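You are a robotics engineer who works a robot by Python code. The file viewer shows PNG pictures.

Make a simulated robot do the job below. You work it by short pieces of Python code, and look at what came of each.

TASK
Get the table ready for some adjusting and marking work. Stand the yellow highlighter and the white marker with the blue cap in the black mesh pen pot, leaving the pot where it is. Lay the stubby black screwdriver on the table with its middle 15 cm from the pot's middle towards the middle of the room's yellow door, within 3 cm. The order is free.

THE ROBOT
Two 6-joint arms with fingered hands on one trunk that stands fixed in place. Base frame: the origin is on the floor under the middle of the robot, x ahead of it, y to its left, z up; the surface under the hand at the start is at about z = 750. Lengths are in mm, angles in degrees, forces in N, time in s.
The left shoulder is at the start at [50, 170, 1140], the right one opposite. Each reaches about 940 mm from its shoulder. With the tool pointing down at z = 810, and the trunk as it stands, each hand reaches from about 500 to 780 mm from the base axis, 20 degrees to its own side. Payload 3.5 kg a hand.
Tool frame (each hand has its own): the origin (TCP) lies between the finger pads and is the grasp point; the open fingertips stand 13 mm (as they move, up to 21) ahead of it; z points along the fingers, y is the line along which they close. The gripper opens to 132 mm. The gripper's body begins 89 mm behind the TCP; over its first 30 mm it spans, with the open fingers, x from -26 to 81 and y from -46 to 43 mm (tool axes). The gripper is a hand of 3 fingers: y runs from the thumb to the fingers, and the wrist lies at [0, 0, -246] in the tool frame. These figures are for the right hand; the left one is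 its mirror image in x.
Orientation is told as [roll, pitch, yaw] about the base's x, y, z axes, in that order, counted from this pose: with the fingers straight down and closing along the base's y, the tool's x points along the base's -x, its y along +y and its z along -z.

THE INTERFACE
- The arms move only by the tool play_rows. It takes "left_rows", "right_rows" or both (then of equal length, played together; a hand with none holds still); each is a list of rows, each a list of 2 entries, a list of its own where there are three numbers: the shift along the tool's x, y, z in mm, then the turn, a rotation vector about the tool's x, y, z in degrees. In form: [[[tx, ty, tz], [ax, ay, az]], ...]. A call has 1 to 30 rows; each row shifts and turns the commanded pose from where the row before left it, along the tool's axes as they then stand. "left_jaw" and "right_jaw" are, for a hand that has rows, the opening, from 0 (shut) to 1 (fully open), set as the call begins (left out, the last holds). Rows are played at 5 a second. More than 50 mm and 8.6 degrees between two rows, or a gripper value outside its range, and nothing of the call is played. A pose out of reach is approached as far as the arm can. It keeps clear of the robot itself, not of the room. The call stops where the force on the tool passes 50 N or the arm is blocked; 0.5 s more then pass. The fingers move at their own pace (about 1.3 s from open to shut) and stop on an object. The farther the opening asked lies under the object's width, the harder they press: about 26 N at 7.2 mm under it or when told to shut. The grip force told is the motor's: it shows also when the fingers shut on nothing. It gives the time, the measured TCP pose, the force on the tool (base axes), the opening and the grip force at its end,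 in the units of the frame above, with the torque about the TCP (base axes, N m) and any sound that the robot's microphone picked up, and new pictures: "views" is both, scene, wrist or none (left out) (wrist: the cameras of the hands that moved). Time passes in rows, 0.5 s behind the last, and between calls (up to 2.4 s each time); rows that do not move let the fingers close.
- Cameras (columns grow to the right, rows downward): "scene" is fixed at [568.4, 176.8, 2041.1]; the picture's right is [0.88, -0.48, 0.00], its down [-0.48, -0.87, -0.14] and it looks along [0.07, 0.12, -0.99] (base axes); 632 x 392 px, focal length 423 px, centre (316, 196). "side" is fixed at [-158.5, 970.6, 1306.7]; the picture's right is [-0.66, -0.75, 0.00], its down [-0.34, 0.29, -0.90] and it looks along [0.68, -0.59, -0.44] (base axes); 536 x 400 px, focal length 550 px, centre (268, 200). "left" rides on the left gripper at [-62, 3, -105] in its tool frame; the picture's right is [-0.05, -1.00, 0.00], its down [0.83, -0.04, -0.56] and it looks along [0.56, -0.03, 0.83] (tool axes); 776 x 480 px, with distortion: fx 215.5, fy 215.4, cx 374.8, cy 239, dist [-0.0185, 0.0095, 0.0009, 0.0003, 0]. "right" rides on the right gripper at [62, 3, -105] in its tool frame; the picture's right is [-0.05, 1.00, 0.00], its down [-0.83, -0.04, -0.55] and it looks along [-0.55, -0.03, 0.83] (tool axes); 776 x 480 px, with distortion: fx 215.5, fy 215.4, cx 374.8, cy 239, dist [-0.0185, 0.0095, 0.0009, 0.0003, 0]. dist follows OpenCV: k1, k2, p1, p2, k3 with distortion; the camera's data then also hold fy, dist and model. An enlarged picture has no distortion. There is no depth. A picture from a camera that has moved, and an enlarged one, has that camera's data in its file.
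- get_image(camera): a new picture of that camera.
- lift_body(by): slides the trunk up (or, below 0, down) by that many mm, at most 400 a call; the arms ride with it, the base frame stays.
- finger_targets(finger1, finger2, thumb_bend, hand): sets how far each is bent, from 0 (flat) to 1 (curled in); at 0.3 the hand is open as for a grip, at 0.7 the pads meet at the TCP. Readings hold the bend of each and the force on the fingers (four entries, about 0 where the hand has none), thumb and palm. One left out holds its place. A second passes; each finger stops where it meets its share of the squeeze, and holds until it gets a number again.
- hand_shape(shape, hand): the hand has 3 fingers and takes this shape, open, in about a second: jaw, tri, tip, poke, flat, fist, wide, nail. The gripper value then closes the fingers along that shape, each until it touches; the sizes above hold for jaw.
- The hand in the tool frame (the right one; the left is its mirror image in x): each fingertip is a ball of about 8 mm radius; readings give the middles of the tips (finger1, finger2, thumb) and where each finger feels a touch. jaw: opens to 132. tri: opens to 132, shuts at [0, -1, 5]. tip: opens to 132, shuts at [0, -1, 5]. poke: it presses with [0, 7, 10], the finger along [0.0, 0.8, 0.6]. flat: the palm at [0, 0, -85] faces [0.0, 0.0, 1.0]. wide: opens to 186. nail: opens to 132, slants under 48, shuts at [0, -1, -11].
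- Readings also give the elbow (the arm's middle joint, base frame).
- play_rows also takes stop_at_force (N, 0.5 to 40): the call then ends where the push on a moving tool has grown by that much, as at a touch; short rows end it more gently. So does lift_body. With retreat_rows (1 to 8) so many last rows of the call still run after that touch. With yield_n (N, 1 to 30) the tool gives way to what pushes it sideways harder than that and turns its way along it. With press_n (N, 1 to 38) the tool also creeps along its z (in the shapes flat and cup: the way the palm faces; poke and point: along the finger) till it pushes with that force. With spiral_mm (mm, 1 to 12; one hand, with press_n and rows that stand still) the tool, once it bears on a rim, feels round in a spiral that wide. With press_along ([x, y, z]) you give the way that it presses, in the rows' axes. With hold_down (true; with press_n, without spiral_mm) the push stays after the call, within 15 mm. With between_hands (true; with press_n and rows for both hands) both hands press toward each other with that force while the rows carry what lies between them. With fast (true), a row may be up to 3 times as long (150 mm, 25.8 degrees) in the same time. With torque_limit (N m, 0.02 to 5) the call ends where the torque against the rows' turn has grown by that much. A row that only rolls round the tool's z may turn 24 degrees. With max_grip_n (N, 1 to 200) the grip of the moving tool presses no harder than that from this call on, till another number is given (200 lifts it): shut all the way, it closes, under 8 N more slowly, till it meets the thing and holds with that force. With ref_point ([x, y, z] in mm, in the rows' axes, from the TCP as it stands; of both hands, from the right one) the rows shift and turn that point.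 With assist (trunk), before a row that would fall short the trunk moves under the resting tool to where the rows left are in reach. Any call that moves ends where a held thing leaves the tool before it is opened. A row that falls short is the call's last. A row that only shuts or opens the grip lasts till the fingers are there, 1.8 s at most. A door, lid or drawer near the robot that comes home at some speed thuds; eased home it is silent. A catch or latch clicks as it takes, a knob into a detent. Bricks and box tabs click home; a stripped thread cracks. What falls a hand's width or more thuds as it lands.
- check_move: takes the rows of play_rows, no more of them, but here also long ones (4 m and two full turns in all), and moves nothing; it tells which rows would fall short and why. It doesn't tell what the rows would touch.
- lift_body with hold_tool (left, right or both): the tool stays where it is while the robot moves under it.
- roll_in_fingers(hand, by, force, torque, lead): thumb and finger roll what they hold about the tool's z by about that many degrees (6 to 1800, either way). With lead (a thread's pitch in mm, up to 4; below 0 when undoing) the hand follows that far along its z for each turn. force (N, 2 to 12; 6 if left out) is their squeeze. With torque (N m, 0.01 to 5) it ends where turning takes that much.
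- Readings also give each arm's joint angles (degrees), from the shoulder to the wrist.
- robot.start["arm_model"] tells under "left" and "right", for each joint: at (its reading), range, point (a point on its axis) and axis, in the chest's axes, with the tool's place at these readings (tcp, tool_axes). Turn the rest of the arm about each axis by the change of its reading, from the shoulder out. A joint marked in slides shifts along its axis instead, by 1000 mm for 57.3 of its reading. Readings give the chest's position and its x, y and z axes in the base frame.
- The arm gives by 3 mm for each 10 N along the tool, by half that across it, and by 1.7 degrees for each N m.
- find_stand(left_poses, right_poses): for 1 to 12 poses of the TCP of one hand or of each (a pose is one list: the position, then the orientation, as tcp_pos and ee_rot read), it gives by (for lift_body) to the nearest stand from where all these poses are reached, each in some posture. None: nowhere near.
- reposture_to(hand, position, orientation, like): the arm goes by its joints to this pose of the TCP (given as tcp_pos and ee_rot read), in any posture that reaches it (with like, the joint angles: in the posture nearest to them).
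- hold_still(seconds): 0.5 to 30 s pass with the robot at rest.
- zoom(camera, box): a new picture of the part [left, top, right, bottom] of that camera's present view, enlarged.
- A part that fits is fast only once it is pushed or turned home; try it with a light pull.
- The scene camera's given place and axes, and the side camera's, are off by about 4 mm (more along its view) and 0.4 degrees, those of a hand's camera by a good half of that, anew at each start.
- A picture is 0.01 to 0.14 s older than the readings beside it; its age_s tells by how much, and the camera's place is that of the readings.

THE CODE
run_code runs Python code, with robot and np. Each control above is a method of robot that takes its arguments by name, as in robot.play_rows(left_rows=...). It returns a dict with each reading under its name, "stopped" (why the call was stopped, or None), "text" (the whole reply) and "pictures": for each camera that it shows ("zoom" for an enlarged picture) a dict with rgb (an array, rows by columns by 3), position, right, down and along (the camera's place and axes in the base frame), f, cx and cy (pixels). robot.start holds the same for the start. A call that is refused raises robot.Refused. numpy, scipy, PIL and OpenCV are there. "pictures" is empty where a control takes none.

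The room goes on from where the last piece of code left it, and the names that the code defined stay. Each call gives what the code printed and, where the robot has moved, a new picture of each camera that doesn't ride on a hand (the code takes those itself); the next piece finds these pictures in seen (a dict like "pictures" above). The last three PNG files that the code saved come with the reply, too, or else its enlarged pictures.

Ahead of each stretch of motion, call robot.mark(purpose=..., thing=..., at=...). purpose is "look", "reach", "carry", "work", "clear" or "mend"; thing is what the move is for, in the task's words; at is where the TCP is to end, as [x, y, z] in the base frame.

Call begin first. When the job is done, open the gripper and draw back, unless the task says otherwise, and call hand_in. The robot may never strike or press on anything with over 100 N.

Request:
begin()

```text
The code runs in /workdir/runs/start0.
time: 0.0
left_tcp_pos: [442.2, 504.5, 1084.7]
left_ee_rot: [0.0, 0.0, 0.0]
left_ft_force: [0.1, -0.3, 0.4]
left_moment: [-0.02, -0.01, -0.01]
left_opening: 131.8
left_gripper_force: 0.2
left_shape: jaw
left_bend: [0.3, 0.3, 0.3]
left_finger forces: [0.0, 0.1, 0.1, 0.0, 0.1, 0.0]
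left_fingertips: [[-11.2, 74.3, 5.2], [12.0, 74.1, 4.7], [-0.3, -75.1, 4.0]]
left_joint angles: [40.5, 110.5, 0.0, 7.4, 0.0, -110.5, 49.5]
left_elbow: [370.2, 441.2, 1297.4]
right_tcp_pos: [591.5, 24.7, 1069.0]
right_ee_rot: [0.0, 0.0, -0.1]
right_ft_force: [-0.2, 0.5, -0.2]
right_moment: [0.0, 0.02, -0.01]
right_opening: 131.8
right_gripper_force: 0.0
right_shape: jaw
right_bend: [0.3, 0.3, 0.3]
right_finger forces: [0.0, 0.0, 0.0, 0.0, 0.1, 0.0]
right_fingertips: [[11.7, 73.2, 5.1], [-12.0, 73.6, 5.3], [0.0, -75.3, 4.0]]
right_joint angles: [-19.7, 107.0, 0.0, 10.4, 0.0, -107.0, -70.4]
right_elbow: [503.4, -8.4, 1289.3]
trunk travel left (down, up): [-625.0, 85.0]
chest position: [0.6, -0.2, 1139.2]
chest axes: [[1.0, 0.0004, -0.0008], [-0.0004, 1.0, -0.0007], [0.0008, 0.0007, 1.0]]
at 0 s; pictures: scene, side
```

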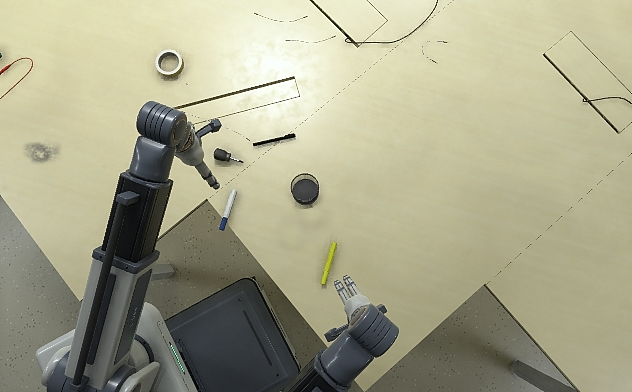

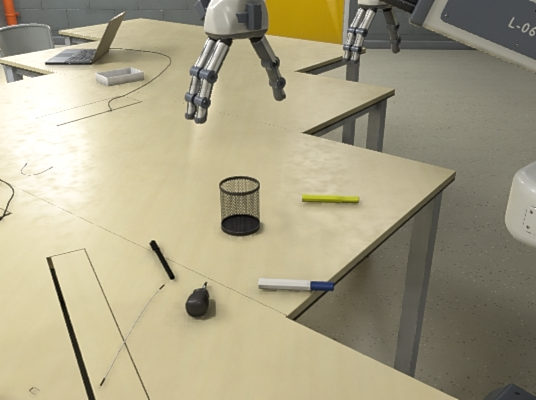

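```python
print(robot.start.keys())
for k,v in robot.start['pictures'].items():
    print(k,{a:b for a,b in v.items() if a!='rgb'}, v['rgb'].shape)
print(robot.start['arm_model'])
z1=robot.zoom(camera='scene',box=[190,120,370,300])
z2=robot.zoom(camera='side',box=[140,160,380,340])
z3=robot.zoom(camera='side',box=[200,0,420,100])
print(z1['text'])
```

```text
dict_keys(['stopped', 'text', 'time', 'left_tcp_pos', 'left_ee_rot', 'left_ft_force', 'left_moment', 'left_opening', 'left_gripper_force', 'left_shape', 'left_bend', 'left_finger forces', 'left_fingertips', 'left_joint angles', 'left_elbow', 'right_tcp_pos', 'right_ee_rot', 'right_ft_force', 'right_moment', 'right_opening', 'right_gripper_force', 'right_shape', 'right_bend', 'right_finger forces', 'right_fingertips', 'right_joint angles', 'right_elbow', 'trunk travel left (down, up)', 'chest position', 'chest axes', 'pictures', 'arm_model'])
scene {'position': array([ 568.4,  176.8, 2041.1]), 'right': array([ 0.8774, -0.4798,  0.    ]), 'down': array([-0.4752, -0.8691, -0.1375]), 'along': array([ 0.066 ,  0.1207, -0.9905]), 'f': 422.9, 'cx': 316.0, 'cy': 196.0, 'age_s': 0.083} (392, 632, 3)
right {'position': array([ 532. ,   27.1, 1172.1]), 'right': array([ 0.0516,  0.9987, -0.0021]), 'down': array([ 0.8315, -0.0418,  0.5539]), 'along': array([ 0.5531, -0.0303, -0.8326]), 'f': 215.5, 'cx': 374.8, 'cy': 239.0, 'fy': 215.4, 'dist': array([-0.0185,  0.0095,  0.0009,  0.0003,  0.    ]), 'model': 'radial', 'age_s': 0.094} (480, 776, 3)
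left {'position': array([ 503.4,  511.1, 1189.3]), 'right': array([ 5.160e-02, -9.987e-01,  6.000e-04]), 'down': array([-0.8301, -0.0425,  0.556 ]), 'along': array([-0.5553, -0.0292, -0.8311]), 'f': 215.5, 'cx': 374.8, 'cy': 239.0, 'fy': 215.4, 'dist': array([-0.0185,  0.0095,  0.0009,  0.0003,  0.    ]), 'model': 'radial', 'age_s': 0.103} (480, 776, 3)
side {'position': array([-158.5,  970.6, 1306.7]), 'right': array([-0.656 , -0.7547,  0.    ]), 'down': array([-0.3352,  0.2914, -0.896 ]), 'along': array([ 0.6762, -0.5878, -0.4441]), 'f': 549.5, 'cx': 268.0, 'cy': 200.0, 'age_s': 0.095} (400, 536, 3)
{'left': {'at': [40.49, 110.46, 0.0, 7.38, 0.0, -110.46, 49.53], 'range': [[-107.0, 107.0], [38.0, 138.0], [0.0, 0.0], [0.0, 16.0], [-164.0, 164.0], [-115.0, 115.0], [-172.0, 172.0]], 'point': [[49.1, 169.3, -129.1], [49.0, 169.2, 0.9], [262.7, 351.7, 106.1], [368.6, 442.2, 158.2], [368.6, 442.2, 158.2], [439.9, 503.0, 193.3], [439.9, 503.0, 128.3]], 'axis': [[-0.0008, -0.0007, 1.0], [0.6494, -0.7605, 0.0], [0.0, 0.0, 0.0], [0.7122, 0.6082, 0.3506], [-0.7122, -0.6082, -0.3506], [0.6494, -0.7605, 0.0], [-0.0009, -0.0007, 1.0]], 'slides': [False, False, False, True, False, False, False], 'tcp': [440.1, 503.2, -53.1], 'tool_axes': [[-1.0, -0.0004, -0.0009], [-0.0004, 1.0, 0.0007], [0.0009, 0.0007, -1.0]]}, 'right': {'at': [-19.66, 107.01, 0.0, 10.41, 0.0, -107.01, -70.37], 'range': [[-107.0, 107.0], [38.0, 138.0], [0.0, 0.0], [0.0, 16.0], [-164.0, 164.0], [-115.0, 115.0], [-172.0, 172.0]], 'point': [[49.1, -170.7, -129.3], [49.0, -170.8, 0.7], [319.1, -74.3, 88.7], [500.7, -9.5, 147.9], [500.7, -9.5, 147.9], [590.7, 22.7, 177.2], [590.8, 22.7, 112.2]], 'axis': [[0.0008, 0.0007, -1.0], [0.3364, -0.9417, -0.0003], [0.0, 0.0, 0.0], [0.9003, 0.3215, 0.2934], [0.9003, 0.3215, 0.2934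], [0.3364, -0.9417, -0.0003], [0.0009, 0.0006, -1.0]], 'slides': [False, False, False, True, False, False, False], 'tcp': [590.9, 22.8, -69.1], 'tool_axes': [[-1.0, -0.0005, -0.0009], [-0.0005, 1.0, 0.0006], [0.0009, 0.0006, -1.0]]}}
2.18 times; it has an f, cx and cy of its own
at 0 s; pictures: 002_zoom.png, 003_zoom.png, 004_zoom.png
```

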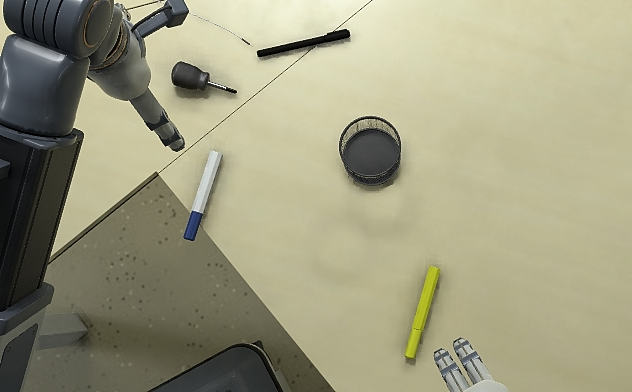

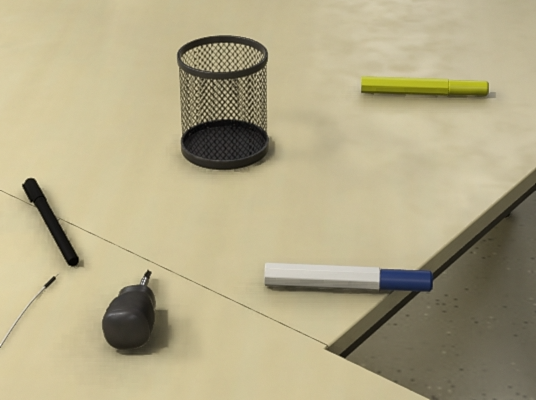

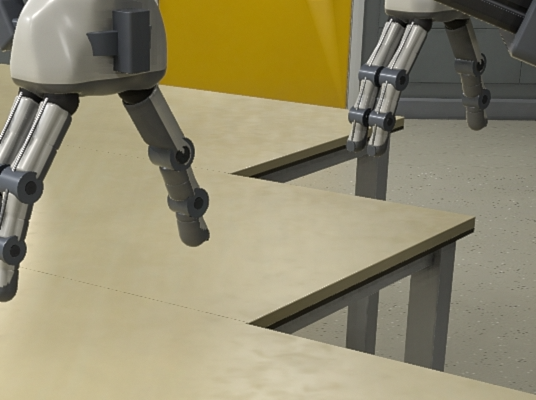

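```python
from PIL import Image
def save(p,name,s=1):
    im=Image.fromarray(p['rgb'])
    if s!=1: im=im.resize((int(im.width*s),int(im.height*s)),Image.LANCZOS)
    im.save(name)
L0=robot.get_image(camera='left')['pictures']['left']
R0=robot.get_image(camera='right')['pictures']['right']
save(L0,'l.png',1.6);save(R0,'r.png',1.6)
save(robot.start['pictures']['side'],'s.png',2)
```

```text
at 0 s; pictures: l.png, r.png, s.png
```

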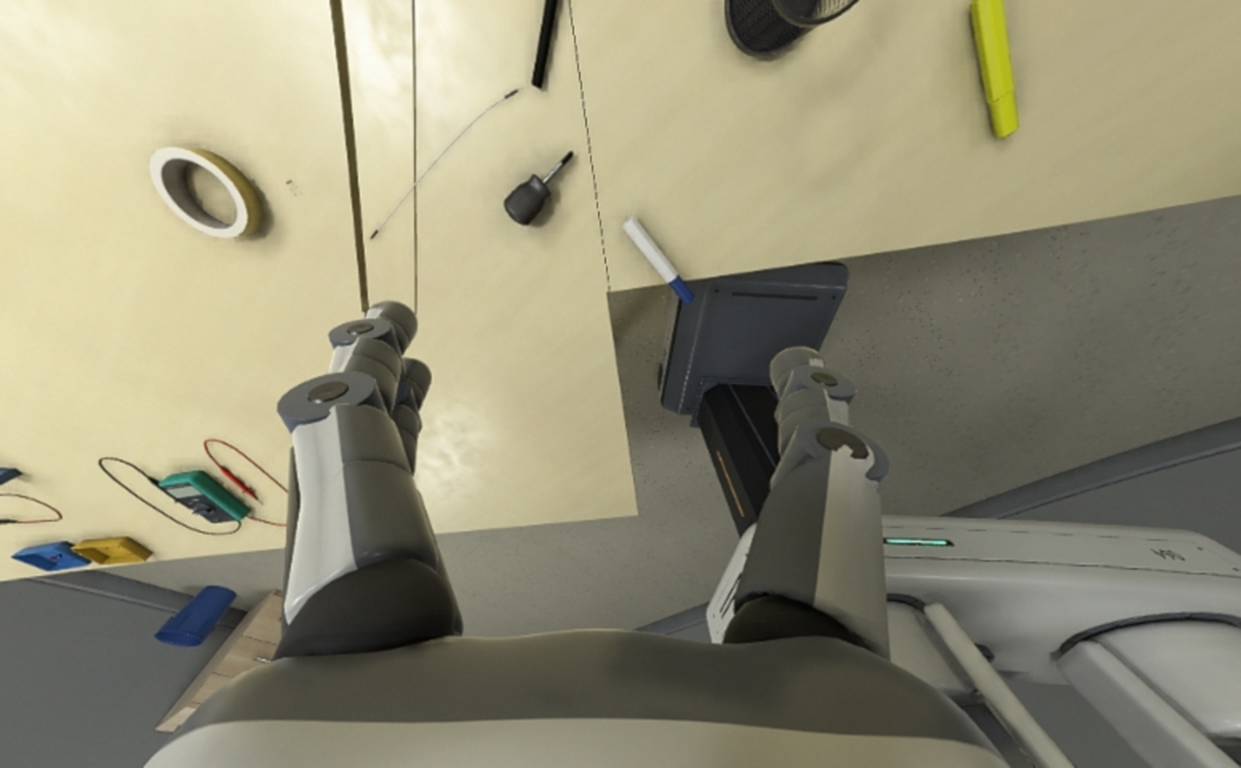

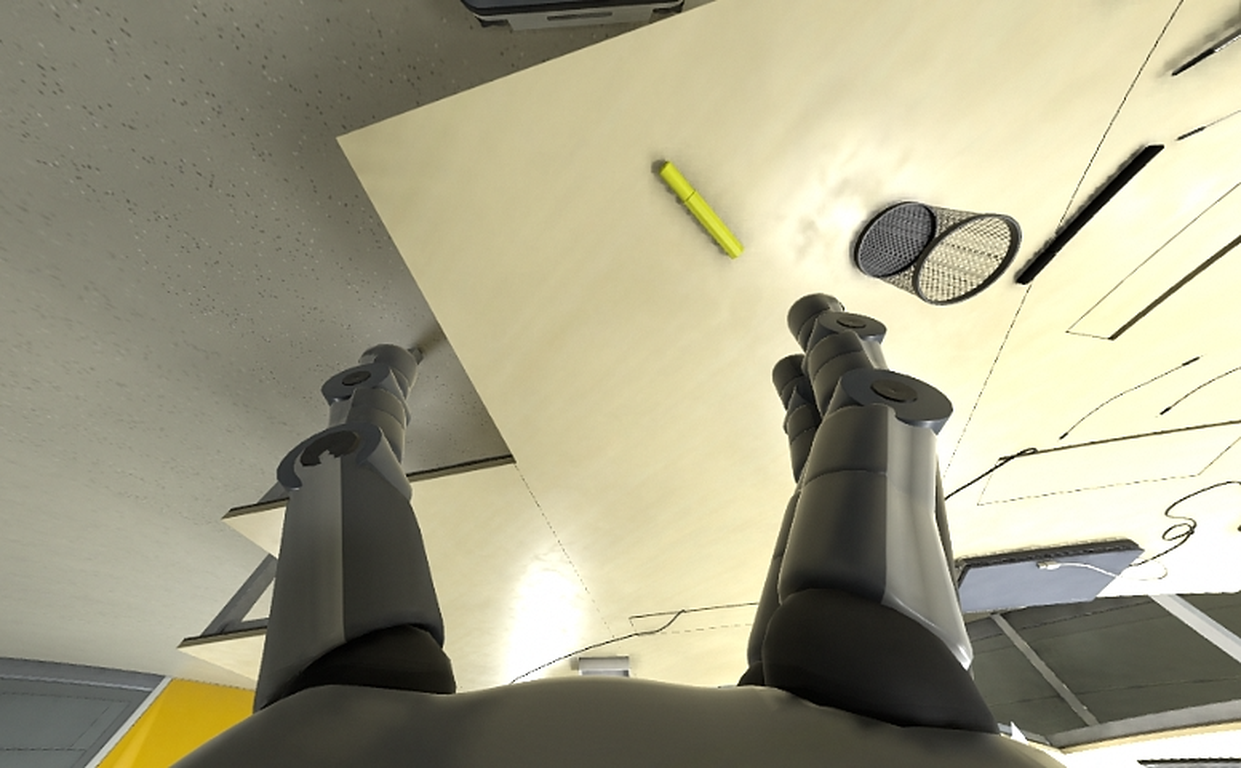

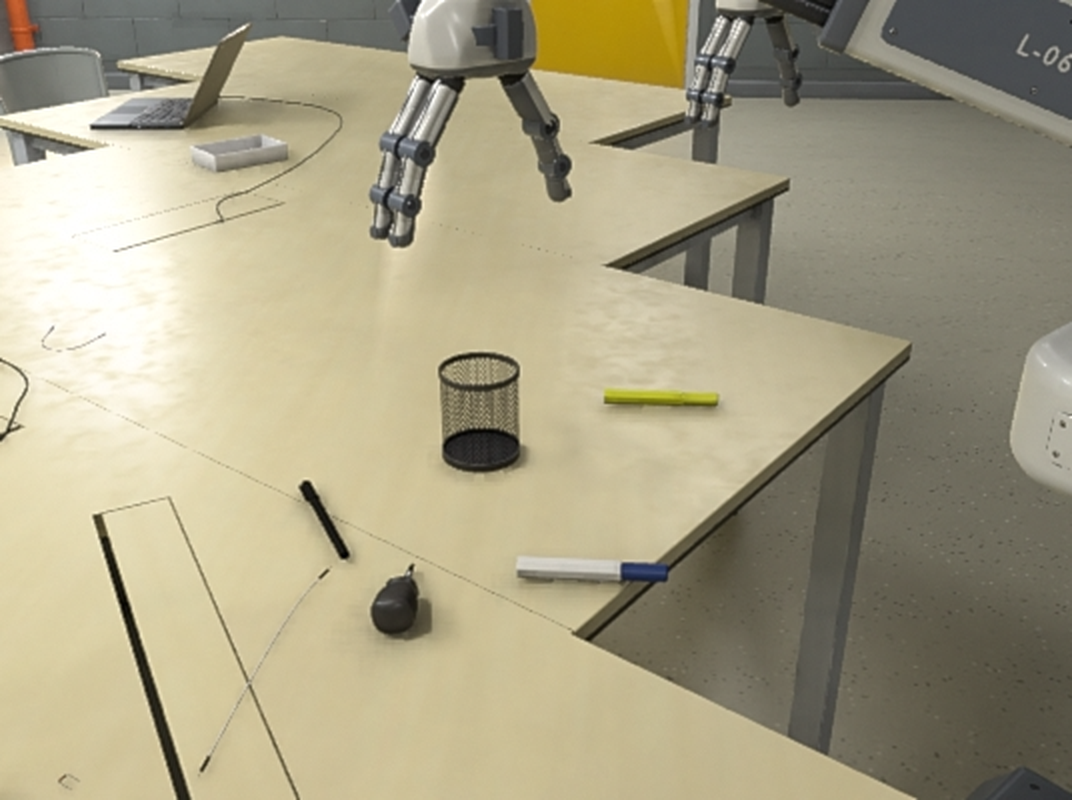

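```python
import cv2
def ray(p,u,v):
    if 'dist' in p and p.get('dist') is not None and np.any(p['dist']):
        K=np.array([[p['f'],0,p['cx']],[0,p.get('fy',p['f']),p['cy']],[0,0,1]])
        x,y=cv2.undistortPointsIter(np.array([[[u,v]]],float),K,np.array(p['dist']),None,None,(3,100,1e-9))[0,0]
    else:
        x=(u-p['cx'])/p['f'];y=(v-p['cy'])/p.get('fy',p['f'])
    d=np.array(p['right'])*x+np.array(p['down'])*y+np.array(p['along'])
    return np.array(p['position'],float),d/np.linalg.norm(d)
def onz(p,u,v,z):
    o,d=ray(p,u,v);return o+d*(z-o[2])/d[2]
def tri(*rs):
    A=np.zeros((3,3));b=np.zeros(3)
    for o,d in rs:
        M=np.eye(3)-np.outer(d,d);A+=M;b+=M@o
    x=np.linalg.solve(A,b)
    return x,[round(float(np.linalg.norm(np.cross(x-o,d))),1) for o,d in rs]
def proj(p,X):
    q=np.array(X,float)-p['position'];x=q@p['right']/(q@p['along']);y=q@p['down']/(q@p['along'])
    if 'dist' in p and p.get('dist') is not None:
        k1,k2,p1,p2,k3=p['dist'];r2=x*x+y*y;s=1+k1*r2+k2*r2*r2
        x,y=x*s+2*p1*x*y+p2*(r2+2*x*x),y*s+p1*(r2+2*y*y)+2*p2*x*y
    return np.array([p['cx']+p['f']*x,p['cy']+p.get('fy',p['f'])*y])
def Z(cam,box):
    return robot.zoom(camera=cam,box=box)['pictures']['zoom']
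np.set_printoptions(precision=1,suppress=True)
sA=Z('scene',[200,130,305,240]) 
sB=Z('scene',[270,165,375,295])
sC=Z('side',[170,255,350,335])
for p in (sA,sB,sC): print({a:b for a,b in p.items() if a!='rgb'},p['rgb'].shape)
```

```text
{'position': array([ 568.4,  176.8, 2041.1]), 'right': array([ 0.9, -0.5,  0. ]), 'down': array([-0.5, -0.9, -0.1]), 'along': array([ 0.1,  0.1, -1. ]), 'f': 1506.9, 'cx': 542.3, 'cy': 235.2, 'age_s': 0.083} (392, 632, 3)
{'position': array([ 568.4,  176.8, 2041.1]), 'right': array([ 0.9, -0.5,  0. ]), 'down': array([-0.5, -0.9, -0.1]), 'along': array([ 0.1,  0.1, -1. ]), 'f': 1275.1, 'cx': 296.4, 'cy': 93.5, 'age_s': 0.083} (392, 632, 3)
{'position': array([-158.5,  970.6, 1306.7]), 'right': array([-0.7, -0.8,  0. ]), 'down': array([-0.3,  0.3, -0.9]), 'along': array([ 0.7, -0.6, -0.4]), 'f': 1636.3, 'cx': 291.8, 'cy': -82.9, 'age_s': 0.095} (400, 536, 3)
at 0 s; pictures: 007_zoom.png, 008_zoom.png, 009_zoom.png
```

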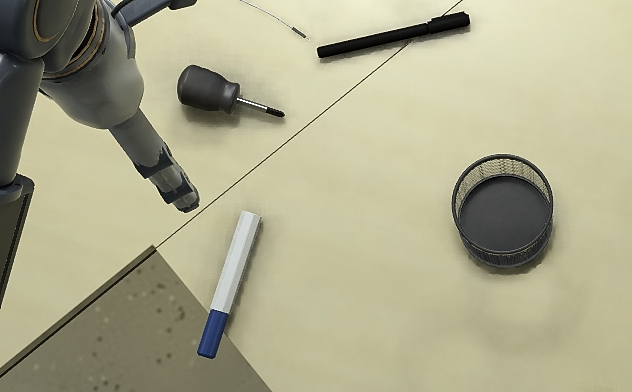

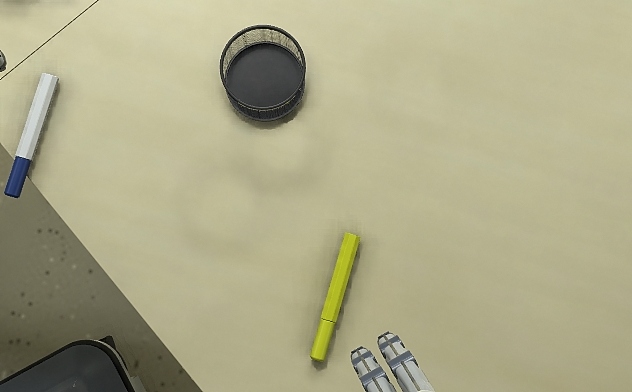

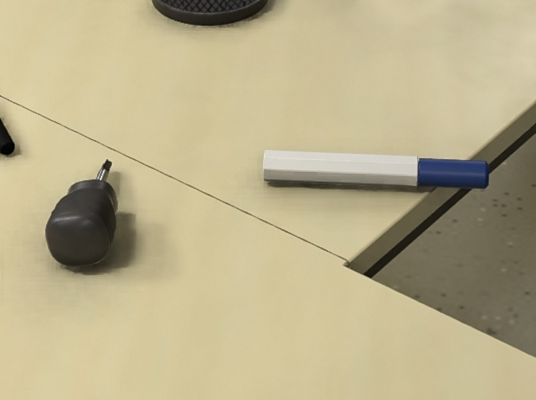

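```python
sD=Z('side',[205,165,370,245])
rA=Z('right',[390,80,660,210])
lA=Z('left',[290,70,460,210])
S0=robot.start['pictures']['side'];C0=robot.start['pictures']['scene']
print('marker white end',tri(ray(sA,251.5,213),ray(sC,264,166),ray(L0,630/1.6,222/1.6)))
print('marker blue end',tri(ray(sA,206,357),ray(sC,488,174),ray(L0,690/1.6,300/1.6)))
print('sd tip',tri(ray(sA,284,115),ray(sC,109,161),ray(L0,572/1.6,153/1.6)))
print('table corner',tri(ray(sA,156,247),ray(sC,347,263),ray(L0,609/1.6,292/1.6)))
print('table corner 2',tri(ray(S0,455,171),ray(R0,337/1.6,137/1.6)))
print('table corner 3',tri(ray(S0,303,132.5),ray(R0,514/1.6,457/1.6),ray(C0,486,285)))
```

```text
marker white end (array([441.3, 471.1, 759.5]), [2.4, 0.7, 2.5])
marker blue end (array([351.3, 381.1, 758.7]), [3.0, 2.3, 4.4])
sd tip (array([504.8, 536. , 758.7]), [3.7, 1.5, 4.4])
table corner (array([354.2, 487.5, 750. ]), [3.2, 1.5, 3.7])
table corner 2 (array([ 502.5, -237.3,  749.4]), [0.0, 0.0])
table corner 3 (array([ 968.9, -147.5,  747. ]), [3.4, 4.9, 4.0])
at 0 s; pictures: 010_zoom.png, 011_zoom.png, 012_zoom.png
```

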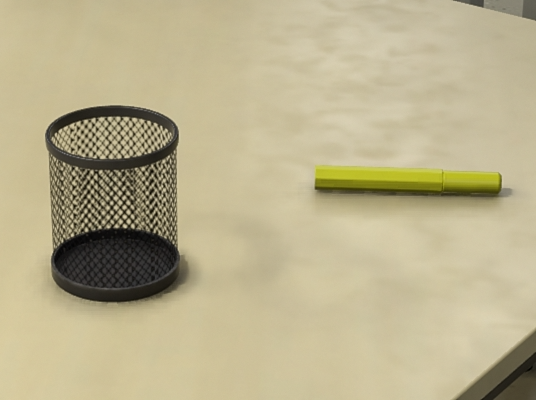

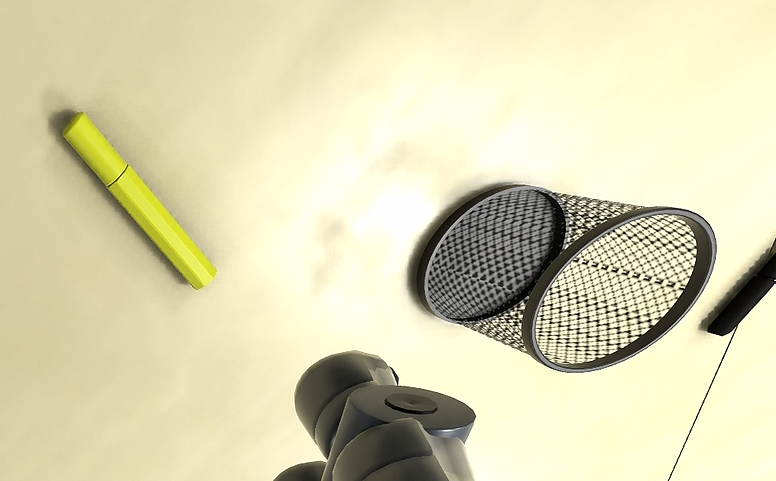

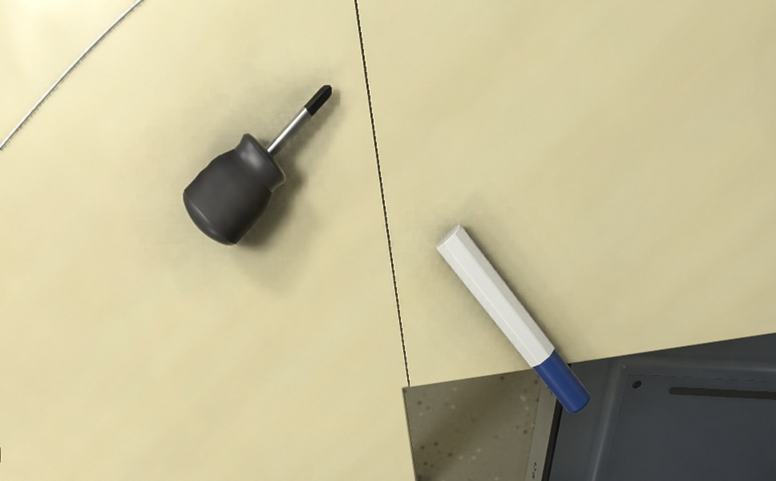

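```python
def show(name,obs,z):
    print(name,'tri',tri(*[ray(*o) for o in obs]),' | ',[onz(*o,z)[:2] for o in obs])
show('mk white',[(sA,251.5,213),(sC,264,166),(lA,449,236)],759)
show('mk blue',[(sA,206,357),(sC,488,174),(lA,579,406)],759)
show('mk joint',[(sA,219,311),(sC,418,171),(lA,544,358)],759)
show('sd tip',[(sA,284,115),(sC,109,161),(lA,330,86)],760)
show('sd butt',[(sA,179,84),(lA,203,227)],768)
show('sd collar',[(sA,238,100),(lA,268,156)],764)
show('hl body end',[(sB,352,234),(sD,316,178),(rA,206,282)],758)
show('hl cap end',[(sB,317,360),(sD,501,183),(rA,72,123)],758)
show('pot top',[(sA,502.5,204),(sD,113,133),(rA,621,290)],845)
show('pot bot',[(sA,505,221),(sD,116,269),(rA,492,254)],752)
print('rim dia', np.linalg.norm(onz(sA,452,204,845)-onz(sA,553,204,845)))
print('mk dia', np.linalg.norm(onz(sA,232,237,759)-onz(sA,253,243,759)))
print('hl dia', np.linalg.norm(onz(sB,334,272,759)-onz(sB,350,276,759)))
print('sd dia', np.linalg.norm(onz(sA,203,66,768)-onz(sA,190,107,768)))
dA=Z('side',[230,0,390,70])
dB=Z('right',[0,390,200,480])
dC=Z('side',[150,0,290,60])
```

```text
mk white tri (array([441.6, 471.7, 759.2]), [2.5, 1.3, 3.0])  |  [array([443.5, 470.1]), array([442. , 469.8]), array([440.1, 474.3])]
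mk blue tri (array([350.9, 381.2, 759. ]), [3.4, 2.1, 4.5])  |  [array([353.1, 378.4]), array([351.9, 378.2]), array([349.4, 385.5])]
mk joint tri (array([378.9, 409.4, 760.1]), [2.3, 1.5, 3.0])  |  [array([380.5, 408.1]), array([380.2, 406.3]), array([377.4, 411.9])]
sd tip tri (array([505.5, 535.6, 758.4]), [3.0, 1.5, 3.7])  |  [array([507.6, 532.9]), array([503.5, 535.2]), array([503.9, 538.9])]
sd butt tri (array([435.4, 611.5, 731.9]), [2.0, 2.0])  |  [array([440.9, 598.6]), array([439.1, 604.5])]
sd collar tri (array([473. , 575.4, 722.4]), [3.0, 3.0])  |  [array([478.9, 562.7]), array([473. , 569.7])]
hl body end tri (array([634.7, 181.1, 758.6]), [0.9, 2.2, 2.0])  |  [array([634.6, 181.9]), array([633. , 179.9]), array([636.9, 182. ])]
hl cap end tri (array([544.2,  90.3, 758.6]), [0.2, 1.8, 1.6])  |  [array([544.3,  90.3]), array([543.2,  88.6]), array([545.5,  91.3])]
pot top tri (array([630.5, 359.6, 847.4]), [1.5, 0.3, 1.5])  |  [array([632.2, 360.1]), array([635. , 355.9]), array([629.7, 361.9])]
pot bot tri (array([630.5, 360.6, 753.3]), [1.5, 1.0, 1.3])  |  [array([631.9, 360.2]), array([630.8, 359.5]), array([630.4, 363.1])]
rim dia 81.17240752702345
mk dia 18.902457492453152
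hl dia 16.39159160637318
sd dia 37.673177694579344
at 0 s; pictures: 013_zoom.png, 014_zoom.png, 015_zoom.png
```

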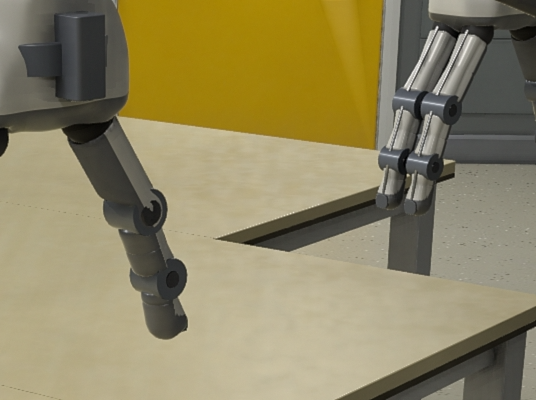

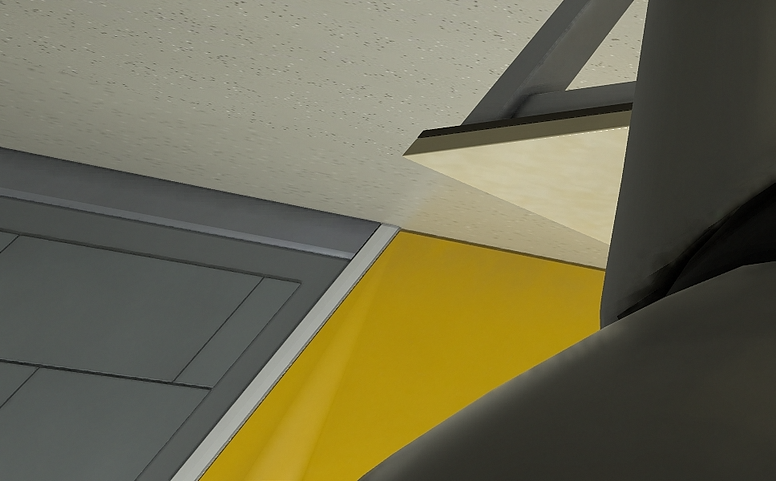

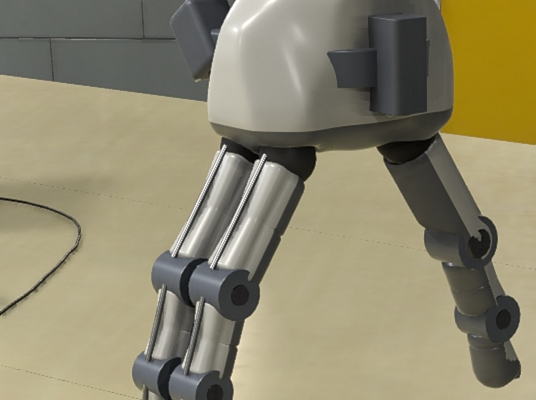

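```python
a=onz(dB,401,229,0);b=onz(dB,604,269,0);print('door corner',a,'sill',b, 'wall',onz(dB,0,148,0),onz(dB,380,223,0))
print('side wall base',onz(dA,455,163,0),onz(dA,535,164,0),onz(S0,470,49.5,0))
for uv in [(384,2),(376,147)]:
    o,d=ray(dA,*uv);print(np.degrees(np.arctan2(d[1],d[0])), o+d*(a[0]-o[0])/d[0])
for uv in [(200,10),(267,20)]:
    o,d=ray(S0,*uv);print(np.degrees(np.arctan2(d[1],d[0])), o+d*(a[0]-o[0])/d[0])
```

```text
door corner [ 4428.5 -4181.9     0. ] sill [ 4878.2 -3704.8     0. ] wall [ 3681.9 -4943.2     0. ] [ 4367.7 -4214.      0. ]
side wall base [ 4157.5 -4343.1     0. ] [ 3957.3 -4545.7     0. ] [ 3306.3 -5244.3     0. ]
-48.514004158068666 [ 4428.5 -4216.6   534.2]
-48.52877418335063 [ 4428.5 -4219.3    33.5]
-34.275451341571966 [ 4428.5 -2155.5   601.3]
-40.899606174826744 [ 4428.5 -3002.7   429.2]
at 0 s; pictures: none, as the robot has not moved
```

```python
from scipy.spatial.transform import Rotation as Rot, Slerp
from scipy.interpolate import CubicSpline, PchipInterpolator
from scipy.optimize import least_squares
RD=np.diag([-1.,1,-1])
def Rof(rpy): return Rot.from_euler('xyz',rpy,degrees=True).as_matrix()@RD
def rpyof(R): return Rot.from_matrix(R@RD).as_euler('xyz',degrees=True)
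last=robot.start
def meas(h,r=None):
    r=r or last
    return np.array(r[h+'_tcp_pos'],float),Rof(r[h+'_ee_rot'])
cmd={h:meas(h) for h in('left','right')}
def path(start,wps,v=38,w=7.0,ease=True,nmin=2):
    """smooth path through waypoints (p,R); returns poses, one for each row"""
    P=np.array([start[0]]+[np.array(a,float) for a,_ in wps]);Rs=[start[1]]+[b for _,b in wps]
    seg=[max(np.linalg.norm(P[i+1]-P[i])/v,np.degrees(Rot.from_matrix(Rs[i].T@Rs[i+1]).magnitude())/w,1e-3) for i in range(len(P)-1)]
    s=np.r_[0,np.cumsum(seg)]
    fp=PchipInterpolator(s,P) if len(P)>2 else (lambda t:P[0]+np.outer(t/s[-1],P[1]-P[0]))
    fr=Slerp(s,Rot.from_matrix(np.array(Rs)))
    t=np.linspace(0,s[-1],600);pp=fp(t);rr=fr(t)
    ds=np.maximum(np.linalg.norm(np.diff(pp,axis=0),axis=1)/v,np.degrees((rr[:-1].inv()*rr[1:]).magnitude())/w)+1e-9
    S=np.r_[0,np.cumsum(ds)]
    n=max(nmin,int(np.ceil(S[-1]+(1.9 if ease else 0))))
    wt=np.ones(n)
    if ease:
        for i,k in enumerate((0.35,0.72)):
            if i<n: wt[i]=min(wt[i],k);wt[-1-i]=min(wt[-1-i],k)
    u=np.cumsum(wt)/wt.sum()*S[-1]
    tt=np.clip(np.interp(u,S,t),0,s[-1])
    return list(zip(fp(tt),fr(tt).as_matrix()))
def rows_of(start,poses):
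    p,R=start;out=[]
    for q,Q in poses:
        out.append([(R.T@(q-p)).round(3).tolist(),np.degrees(Rot.from_matrix(R.T@Q).as_rotvec()).round(4).tolist()]);p,R=q,Q
    return out
def rep(h,r):
    print('t',r['time'],'stopped',r['stopped'])
    for k in('tcp_pos','ee_rot','ft_force','opening','gripper_force','fingertips','finger forces','joint angles'): print('  ',k,r.get(h+'_'+k))
    print('   chest',r.get('chest position'),'cmd',cmd[h][0],rpyof(cmd[h][1]))
    ex=[l for l in r['text'].split('\n') if not l.startswith(('left_','right_','time','chest','trunk'))]
    print('  ',ex)
def play(h,poses,jaw=None,**kw):
    global last
    a={h+'_rows':rows_of(cmd[h],poses)}
    if jaw is not None:a[h+'_jaw']=jaw
    r=robot.play_rows(**a,**kw);last=r
    cmd[h]=meas(h,r) if r['stopped'] else (np.array(poses[-1][0]),np.array(poses[-1][1]))
    rep(h,r);return r
AM=robot.start['arm_model'];CH=np.array(robot.start['chest position'])
def fk(h,q):
    m=AM[h];T=np.eye(4)
    for i in range(7):
        d=q[i]-m['at'][i];ax=np.array(m['axis'][i]);pt=np.array(m['point'][i]);A=np.eye(4)
        if np.linalg.norm(ax)<.5: continue
        if m['slides'][i]:A[:3,3]=ax*d*1000/57.3
        else:
            A[:3,:3]=Rot.from_rotvec(ax/np.linalg.norm(ax)*np.radians(d)).as_matrix();A[:3,3]=pt-A[:3,:3]@pt
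        T=T@A
    return T[:3,:3]@np.array(m['tcp'])+T[:3,3]+CH,T[:3,:3]@np.array(m['tool_axes']).T
def ik(h,p,R,q0):
    def f(q):
        a,B=fk(h,q);return np.r_[a-p,300*Rot.from_matrix(B.T@R).as_rotvec(),0.01*(q-q0)]
    return least_squares(f,q0).x
def jpath(h,poses,q0):
    q=np.array(q0,float);o=[]
    for p,R in poses:q=ik(h,p,R,q);o.append(q)
    return np.array(o)
def Rins(az,phi,roll=0): # tool z toward azimuth az, phi under the horizontal; pen's far end up
    return Rof([0,-(90-phi),az])@Rot.from_euler('z',roll,degrees=True).as_matrix()
print(Rins(-20,20))
pot=np.array([631,360.5,750])
for h,g,az,phi in(('left',[427,457,768],-20,22),('right',[620,167,768],70,8)):
    st=(np.array(g,float),Rof([0,0,45]));q0=ik(h,*st,np.array(AM[h]['at']))
    ps=path(st,[(st[0]+[0,0,60],st[1]),(np.r_[pot[:2],985],Rins(az,phi)),(np.r_[pot[:2],870],Rins(az,phi))])
    print(h,q0);print(jpath(h,ps,q0)[::2])
print(ik('left',np.array([720,271,776.]),Rof([0,0,-45]),np.array(AM['left']['at'])))
```

```text
[[-0.3  0.3  0.9]
 [ 0.1  0.9 -0.3]
 [-0.9  0.  -0.3]]
left [ 37.3  75.1   0.    4.1   0.  -75.2  97.7]
[[ 37.3  76.6   0.    3.9   0.  -76.6  97.7]
 [ 37.8  83.    0.    2.8   1.1 -80.9  95.1]
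 [ 38.7  86.7   0.    0.9   7.  -75.7  84.8]
 [ 37.9  89.3   0.    0.   14.1 -70.2  75.4]
 [ 36.2  90.2   0.   -0.2  22.4 -64.   65.4]
 [ 34.7  89.5   0.    0.1  32.7 -57.9  52.8]
 [ 34.   87.3   0.    0.9  46.  -53.6  36.1]
 [ 35.1  84.    0.    1.8  61.5 -53.7  15.7]
 [ 36.3  77.4   0.    2.7  71.8 -54.3   0.1]
 [ 36.3  70.    0.    3.7  77.1 -52.3  -8.8]]
right [ -30.7   79.2    0.    14.6   -0.   -79.3 -104.3]
[[ -30.7   80.3   -0.    14.5   -0.   -80.4 -104.3]
 [ -30.2   85.    -0.    13.4    1.4  -82.4 -105.7]
 [ -29.1   87.6   -0.    11.1    8.5  -73.6 -111.4]
 [ -29.2   88.8   -0.     9.8   16.9  -64.1 -117.4]
 [ -30.2   88.4   -0.     9.1   27.2  -53.8 -125.4]
 [ -31.3   86.3   -0.     9.    41.9  -43.7 -138.6]
 [ -31.9   82.9   -0.     9.4   64.5  -37.  -160.7]
 [ -31.3   78.2   -0.    10.    92.   -38.3 -188.9]
 [ -31.3   71.4   -0.    11.1  100.4  -39.1 -199.7]
 [ -31.3   67.9   -0.    11.9  104.5  -39.8 -205. ]]
[  8.6  80.1   0.   15.4   0.  -80.2  36.4]
at 0 s; pictures: none, as the robot has not moved
```

```python
hlA=np.array([635.,181.5,758.5]);hlB=np.array([544.5,90.3,758.5])
u=(hlA-hlB)/np.linalg.norm(hlA-hlB);yaw=np.degrees(np.arctan2(u[1],u[0]));g=hlA-21*u;print(g,yaw)
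Rg=Rof([0,0,yaw])
ps=path(cmd['right'],[([g[0]-3,g[1]-18,900],Rof([0,0,yaw-5])),([g[0],g[1],812],Rg)])
print(len(ps),robot.check_move(right_rows=rows_of(cmd['right'],ps))['text'])
robot.mark(purpose='reach',thing='yellow highlighter',at=[float(g[0]),float(g[1]),768.])
r=play('right',ps,jaw=0.3)
R1=robot.get_image(camera='right')['pictures']['right'];save(R1,'r.png',1.6)
```

```text
[620.2 166.6 758.5] 45.22073113506238
11 every row is in reach
right fingertips at the last pose, as now bent (base frame): [[559.0, 209.0, 808.0], [576.0, 226.0, 808.0], [674.0, 113.0, 809.0]]
t 3.5 stopped None
   tcp_pos [621.6, 163.7, 812.1]
   ee_rot [0.2, 0.1, 45.5]
   ft_force [0.2, -0.2, -0.3]
   opening 39.8
   gripper_force 0.1
   fingertips [[11.5, 26.8, 5.9], [-11.8, 27.7, 4.3], [-0.3, -28.2, 4.3]]
   finger forces [0.0, 0.0, 0.0, 0.1, 0.1, 0.1]
   joint angles [-30.2, 83.1, 0.0, 14.1, 0.1, -83.1, -105.4]
   chest [0.6, -0.1, 1139.2] cmd [620.2 166.6 812. ] [ 0.   0.  45.2]
   ["right joints allow a turn about the tool's z of: [270.0, -60.0]"]
at 3 s; pictures: scene, side, r.png
```

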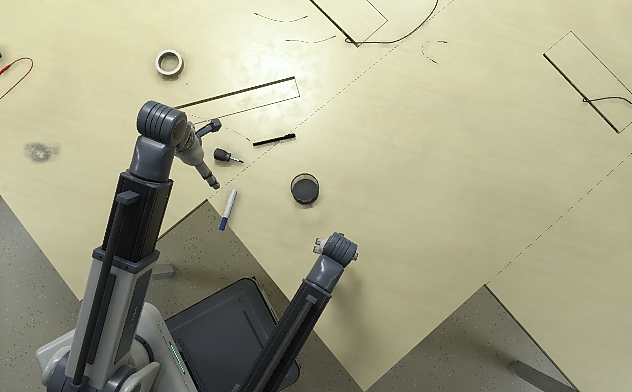

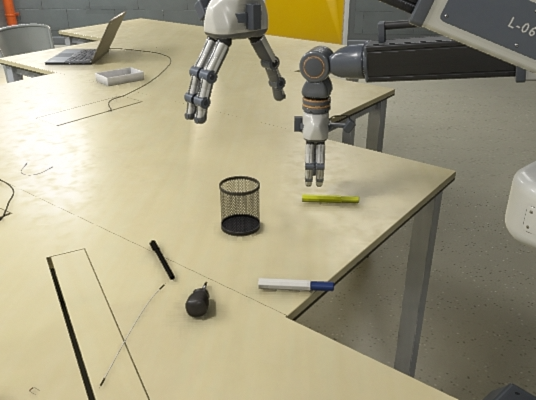

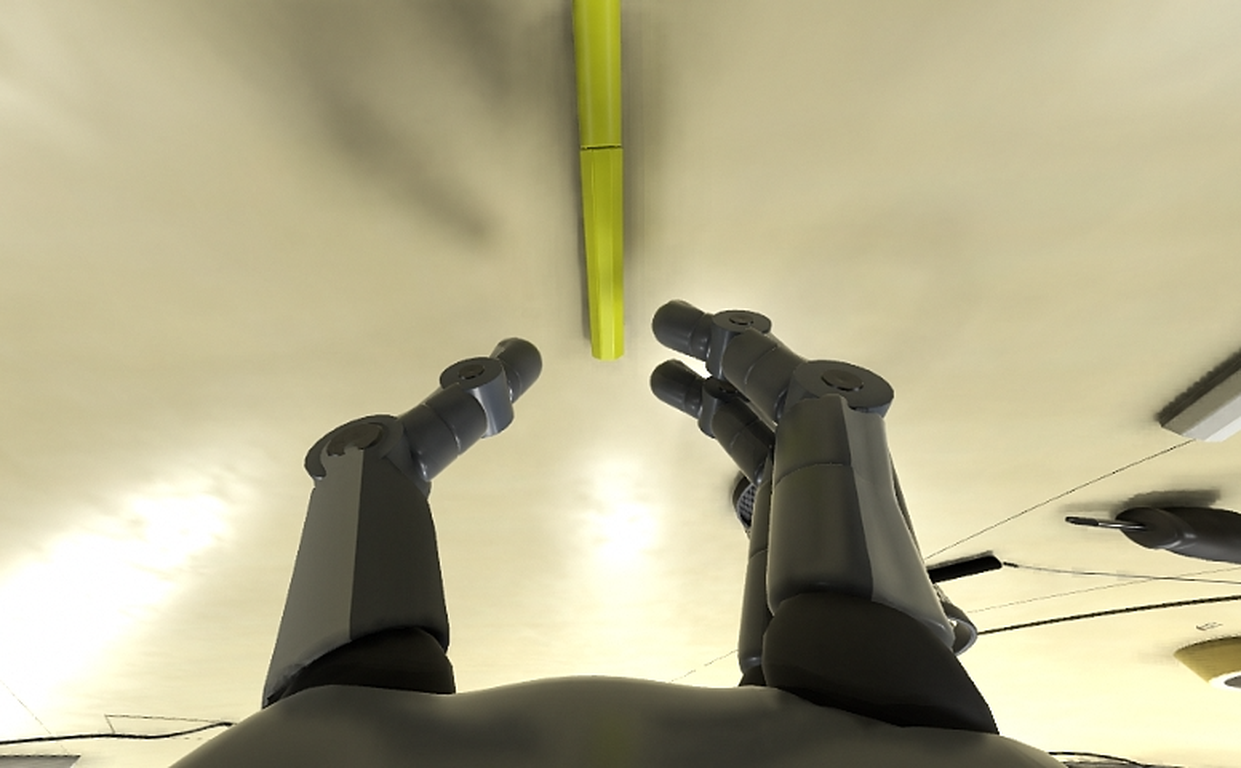

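```python
zz=robot.zoom(camera='right',box=[290,60,480,270]);zr=zz['pictures']['zoom']
p,R=meas('right')
print(R1['position'],p+R@[62,3,-105], R.T@(R1['position']-p))
for t in last['right_fingertips']: print(proj(zr,p+R@t),proj(R1,p+R@t)*1.6)
for uv in[(607,357),(601,149),(596,5)]:
    X=onz(R1,uv[0]/1.6,uv[1]/1.6,761);print(X,R.T@(X-p))
zs=Z('side',[280,120,380,215])
print(proj(zs,p), [proj(zs,p+R@t) for t in last['right_fingertips']])
```

```text
[576.9 120.2 916.3] [576.4 121.5 917.2] [  62.5    1.8 -104.1]
[479.2 329.2] [680.4 325.1]
[476.9 411.9] [678.9 383.4]
[262.2 384.1] [527.4 363.8]
[638.8 182.4 761. ] [-25.5   0.6  51.1]
[575.1 119.5 761. ] [64.1  2.  51.2]
[548.5  92.8 761. ] [101.8   2.3  51.3]
[191.1 235.5] [array([213.4, 267.2]), array([168.5, 264. ]), array([189.7, 221.9])]
at 3 s; pictures: 020_zoom.png, 021_zoom.png
```

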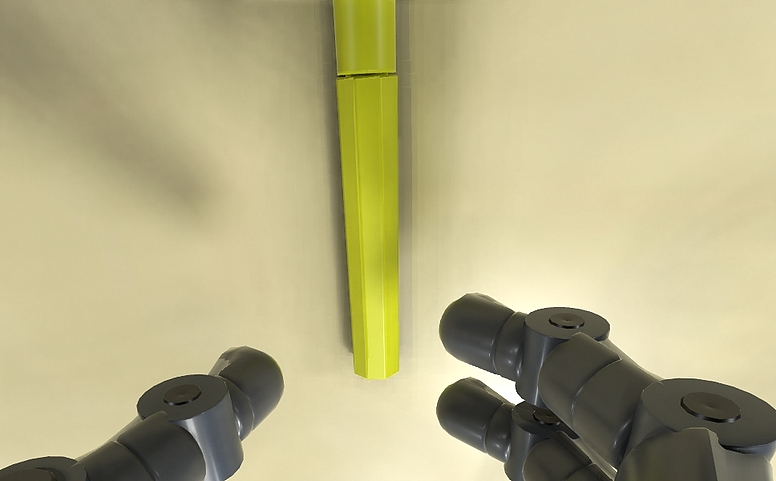

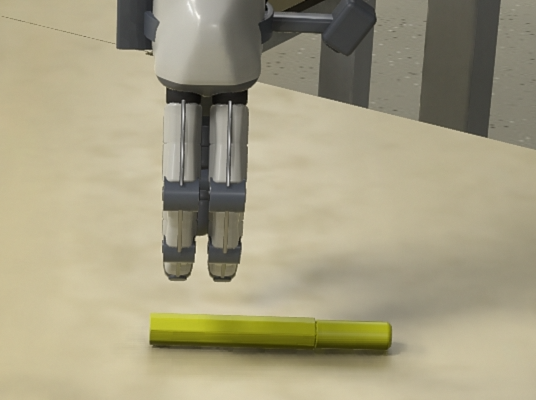

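```python
print(zz.keys(),zz['text'])
r=robot.hold_still(seconds=0.5);last=r;rep('right',r)
p,R=meas('right')
R2=robot.get_image(camera='right')['pictures']['right']
np.set_printoptions(precision=2,suppress=True)
print(R2['position'],R1['position'],zr['position'],R.T@(R2['position']-p))
p0,R_0=meas('right',robot.start);print(R_0.T@(R0['position']-p0), R_0.T@R0['along'],R.T@R2['along'],R_0.T@R0['right'],R.T@R2['right'])
zr=Z('right',[290,60,480,270])
for t in last['right_fingertips']: print(proj(zr,p+R@t))
for uv in[(377,375),(368,74)]:
    X=onz(zr,*uv,763);print(X,R.T@(X-p))
```

```text
dict_keys(['stopped', 'text', '2.27 times; it has an f, cx and cy of its own', 'pictures']) 2.27 times; it has an f, cx and cy of its own
t 4.0 stopped None
   tcp_pos [621.7, 163.8, 812.1]
   ee_rot [0.2, 0.1, 45.5]
   ft_force [0.1, -0.2, 0.4]
   opening 39.8
   gripper_force 0.1
   fingertips [[11.5, 26.8, 5.9], [-11.8, 27.7, 4.3], [-0.3, -28.2, 4.3]]
   finger forces [0.0, 0.0, 0.1, 0.0, 0.0, 0.0]
   joint angles [-30.2, 83.1, 0.0, 14.1, 0.1, -83.1, -105.4]
   chest [0.6, 0.0, 1139.1] cmd [620.2 166.6 812. ] [ 0.   0.  45.2]
   []
[577.  120.3 916.3] [576.9 120.2 916.3] [576.9 120.2 916.3] [  62.54    1.76 -104.09]
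[  59.5    2.3 -103.1] [-0.55 -0.03  0.83] [-0.55 -0.03  0.83] [-0.05  1.    0.  ] [-0.05  1.    0.  ]
[479.17 329.24]
[476.92 411.97]
[262.23 384.15]
[637.79 182.32 763.  ] [-24.57   1.33  49.06]
[574.47 119.42 763.  ] [64.67  2.41 49.22]
at 4 s; pictures: scene, side, 024_zoom.png
```

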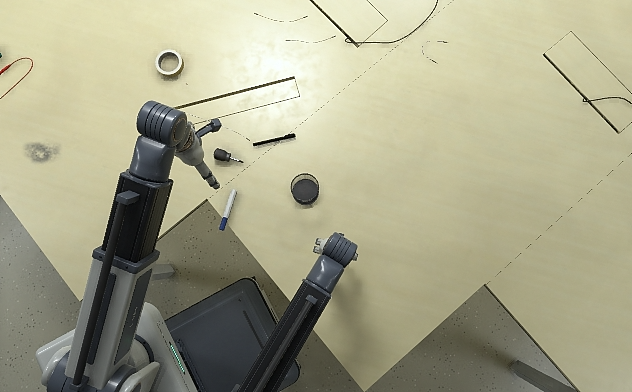

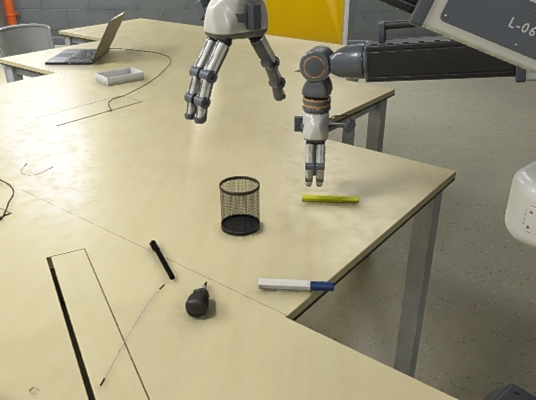

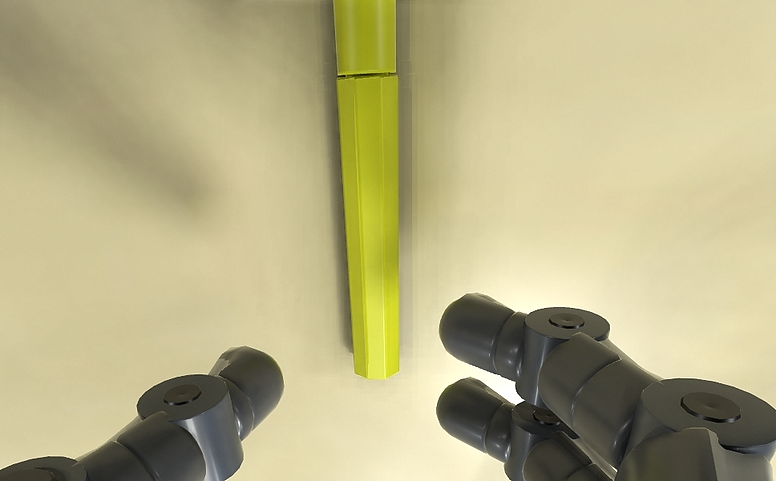

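```python
np.set_printoptions(precision=1,suppress=True)
cmd['right']=meas('right');p,R=cmd['right']
q=p+R@[-5.5,3.7,0];Rg=Rof([0,0,45.0])
ps=path(cmd['right'],[([q[0],q[1],785],Rg),([q[0],q[1],765],Rg)],v=18)
r=play('right',ps)
za=Z('right',[290,120,480,290])
zs=Z('side',[280,140,380,215])
```

```text
t 5.3 stopped None
   tcp_pos [620.1, 172.0, 766.0]
   ee_rot [0.1, 0.2, 44.9]
   ft_force [0.1, -1.0, 0.9]
   opening 40.2
   gripper_force 0.1
   fingertips [[11.5, 26.8, 5.9], [-11.8, 27.7, 4.3], [-0.3, -28.2, 4.3]]
   finger forces [0.0, 0.1, 0.1, 0.1, 0.1, 0.1]
   joint angles [-30.9, 79.2, 0.0, 14.7, 0.0, -79.3, -104.2]
   chest [0.6, 0.0, 1139.2] cmd [622.9 170.3 765. ] [ 0.  0. 45.]
   ["right joints allow a turn about the tool's z of: [270.0, -60.0]"]
at 5 s; pictures: scene, side, 027_zoom.png, 028_zoom.png
```

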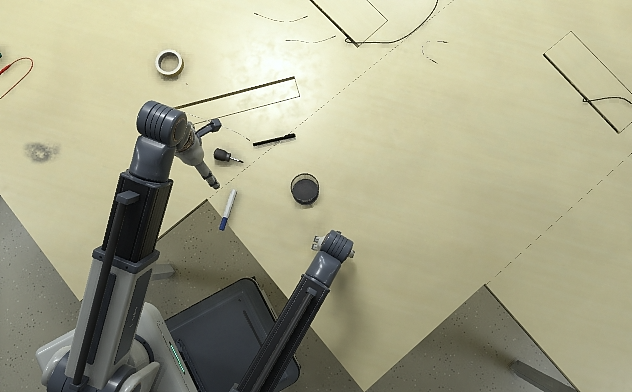

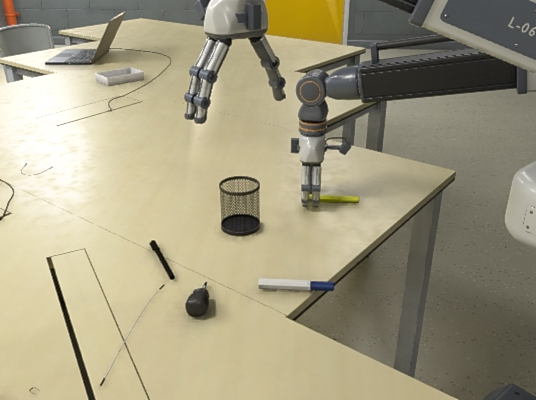

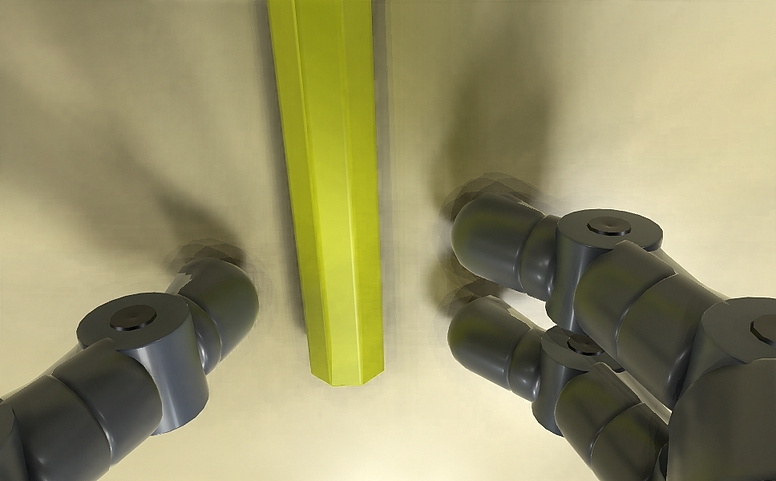

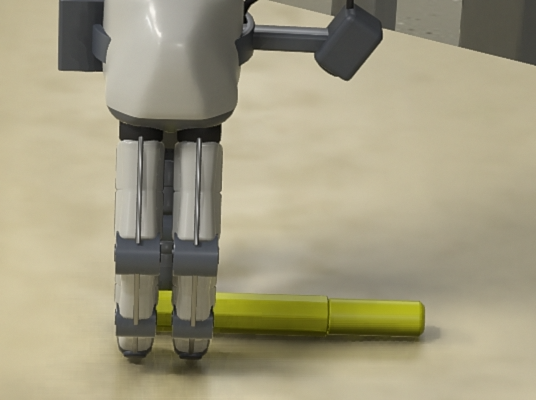

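```python
cp=np.array([g[0],g[1],812.]);cR=Rof([0,0,yaw])
cmd['right']=(cp+cR@R.T@(cmd['right'][0]-p), cR@R.T@cmd['right'][1]);print(cmd['right'][0],rpyof(cmd['right'][1]))
c,C=cmd['right'];q=c+C@[0,-2.5,0.6]
r=play('right',[(q,C)]*4,jaw=0.0,max_grip_n=12)
za=Z('right',[290,120,480,290])
```

```text
[621.6 173.  764.9] [-0.2 -0.1 44.7]
t 6.5 stopped None
   tcp_pos [622.8, 171.0, 764.7]
   ee_rot [0.1, 0.1, 44.9]
   ft_force [-0.1, -0.1, 0.3]
   opening 16.1
   gripper_force 0.0
   fingertips [[12.0, 16.0, 4.4], [-11.9, 15.3, 5.1], [-0.2, -16.2, 3.9]]
   finger forces [0.4, 0.4, 0.0, 0.1, 0.9, 0.1]
   joint angles [-30.7, 79.2, 0.0, 14.8, 0.0, -79.3, -104.3]
   chest [0.6, 0.0, 1139.2] cmd [623.4 171.3 764.3] [-0.2 -0.1 44.7]
   ["right joints allow a turn about the tool's z of: [270.0, -60.0]"]
at 7 s; pictures: scene, side, 031_zoom.png
```

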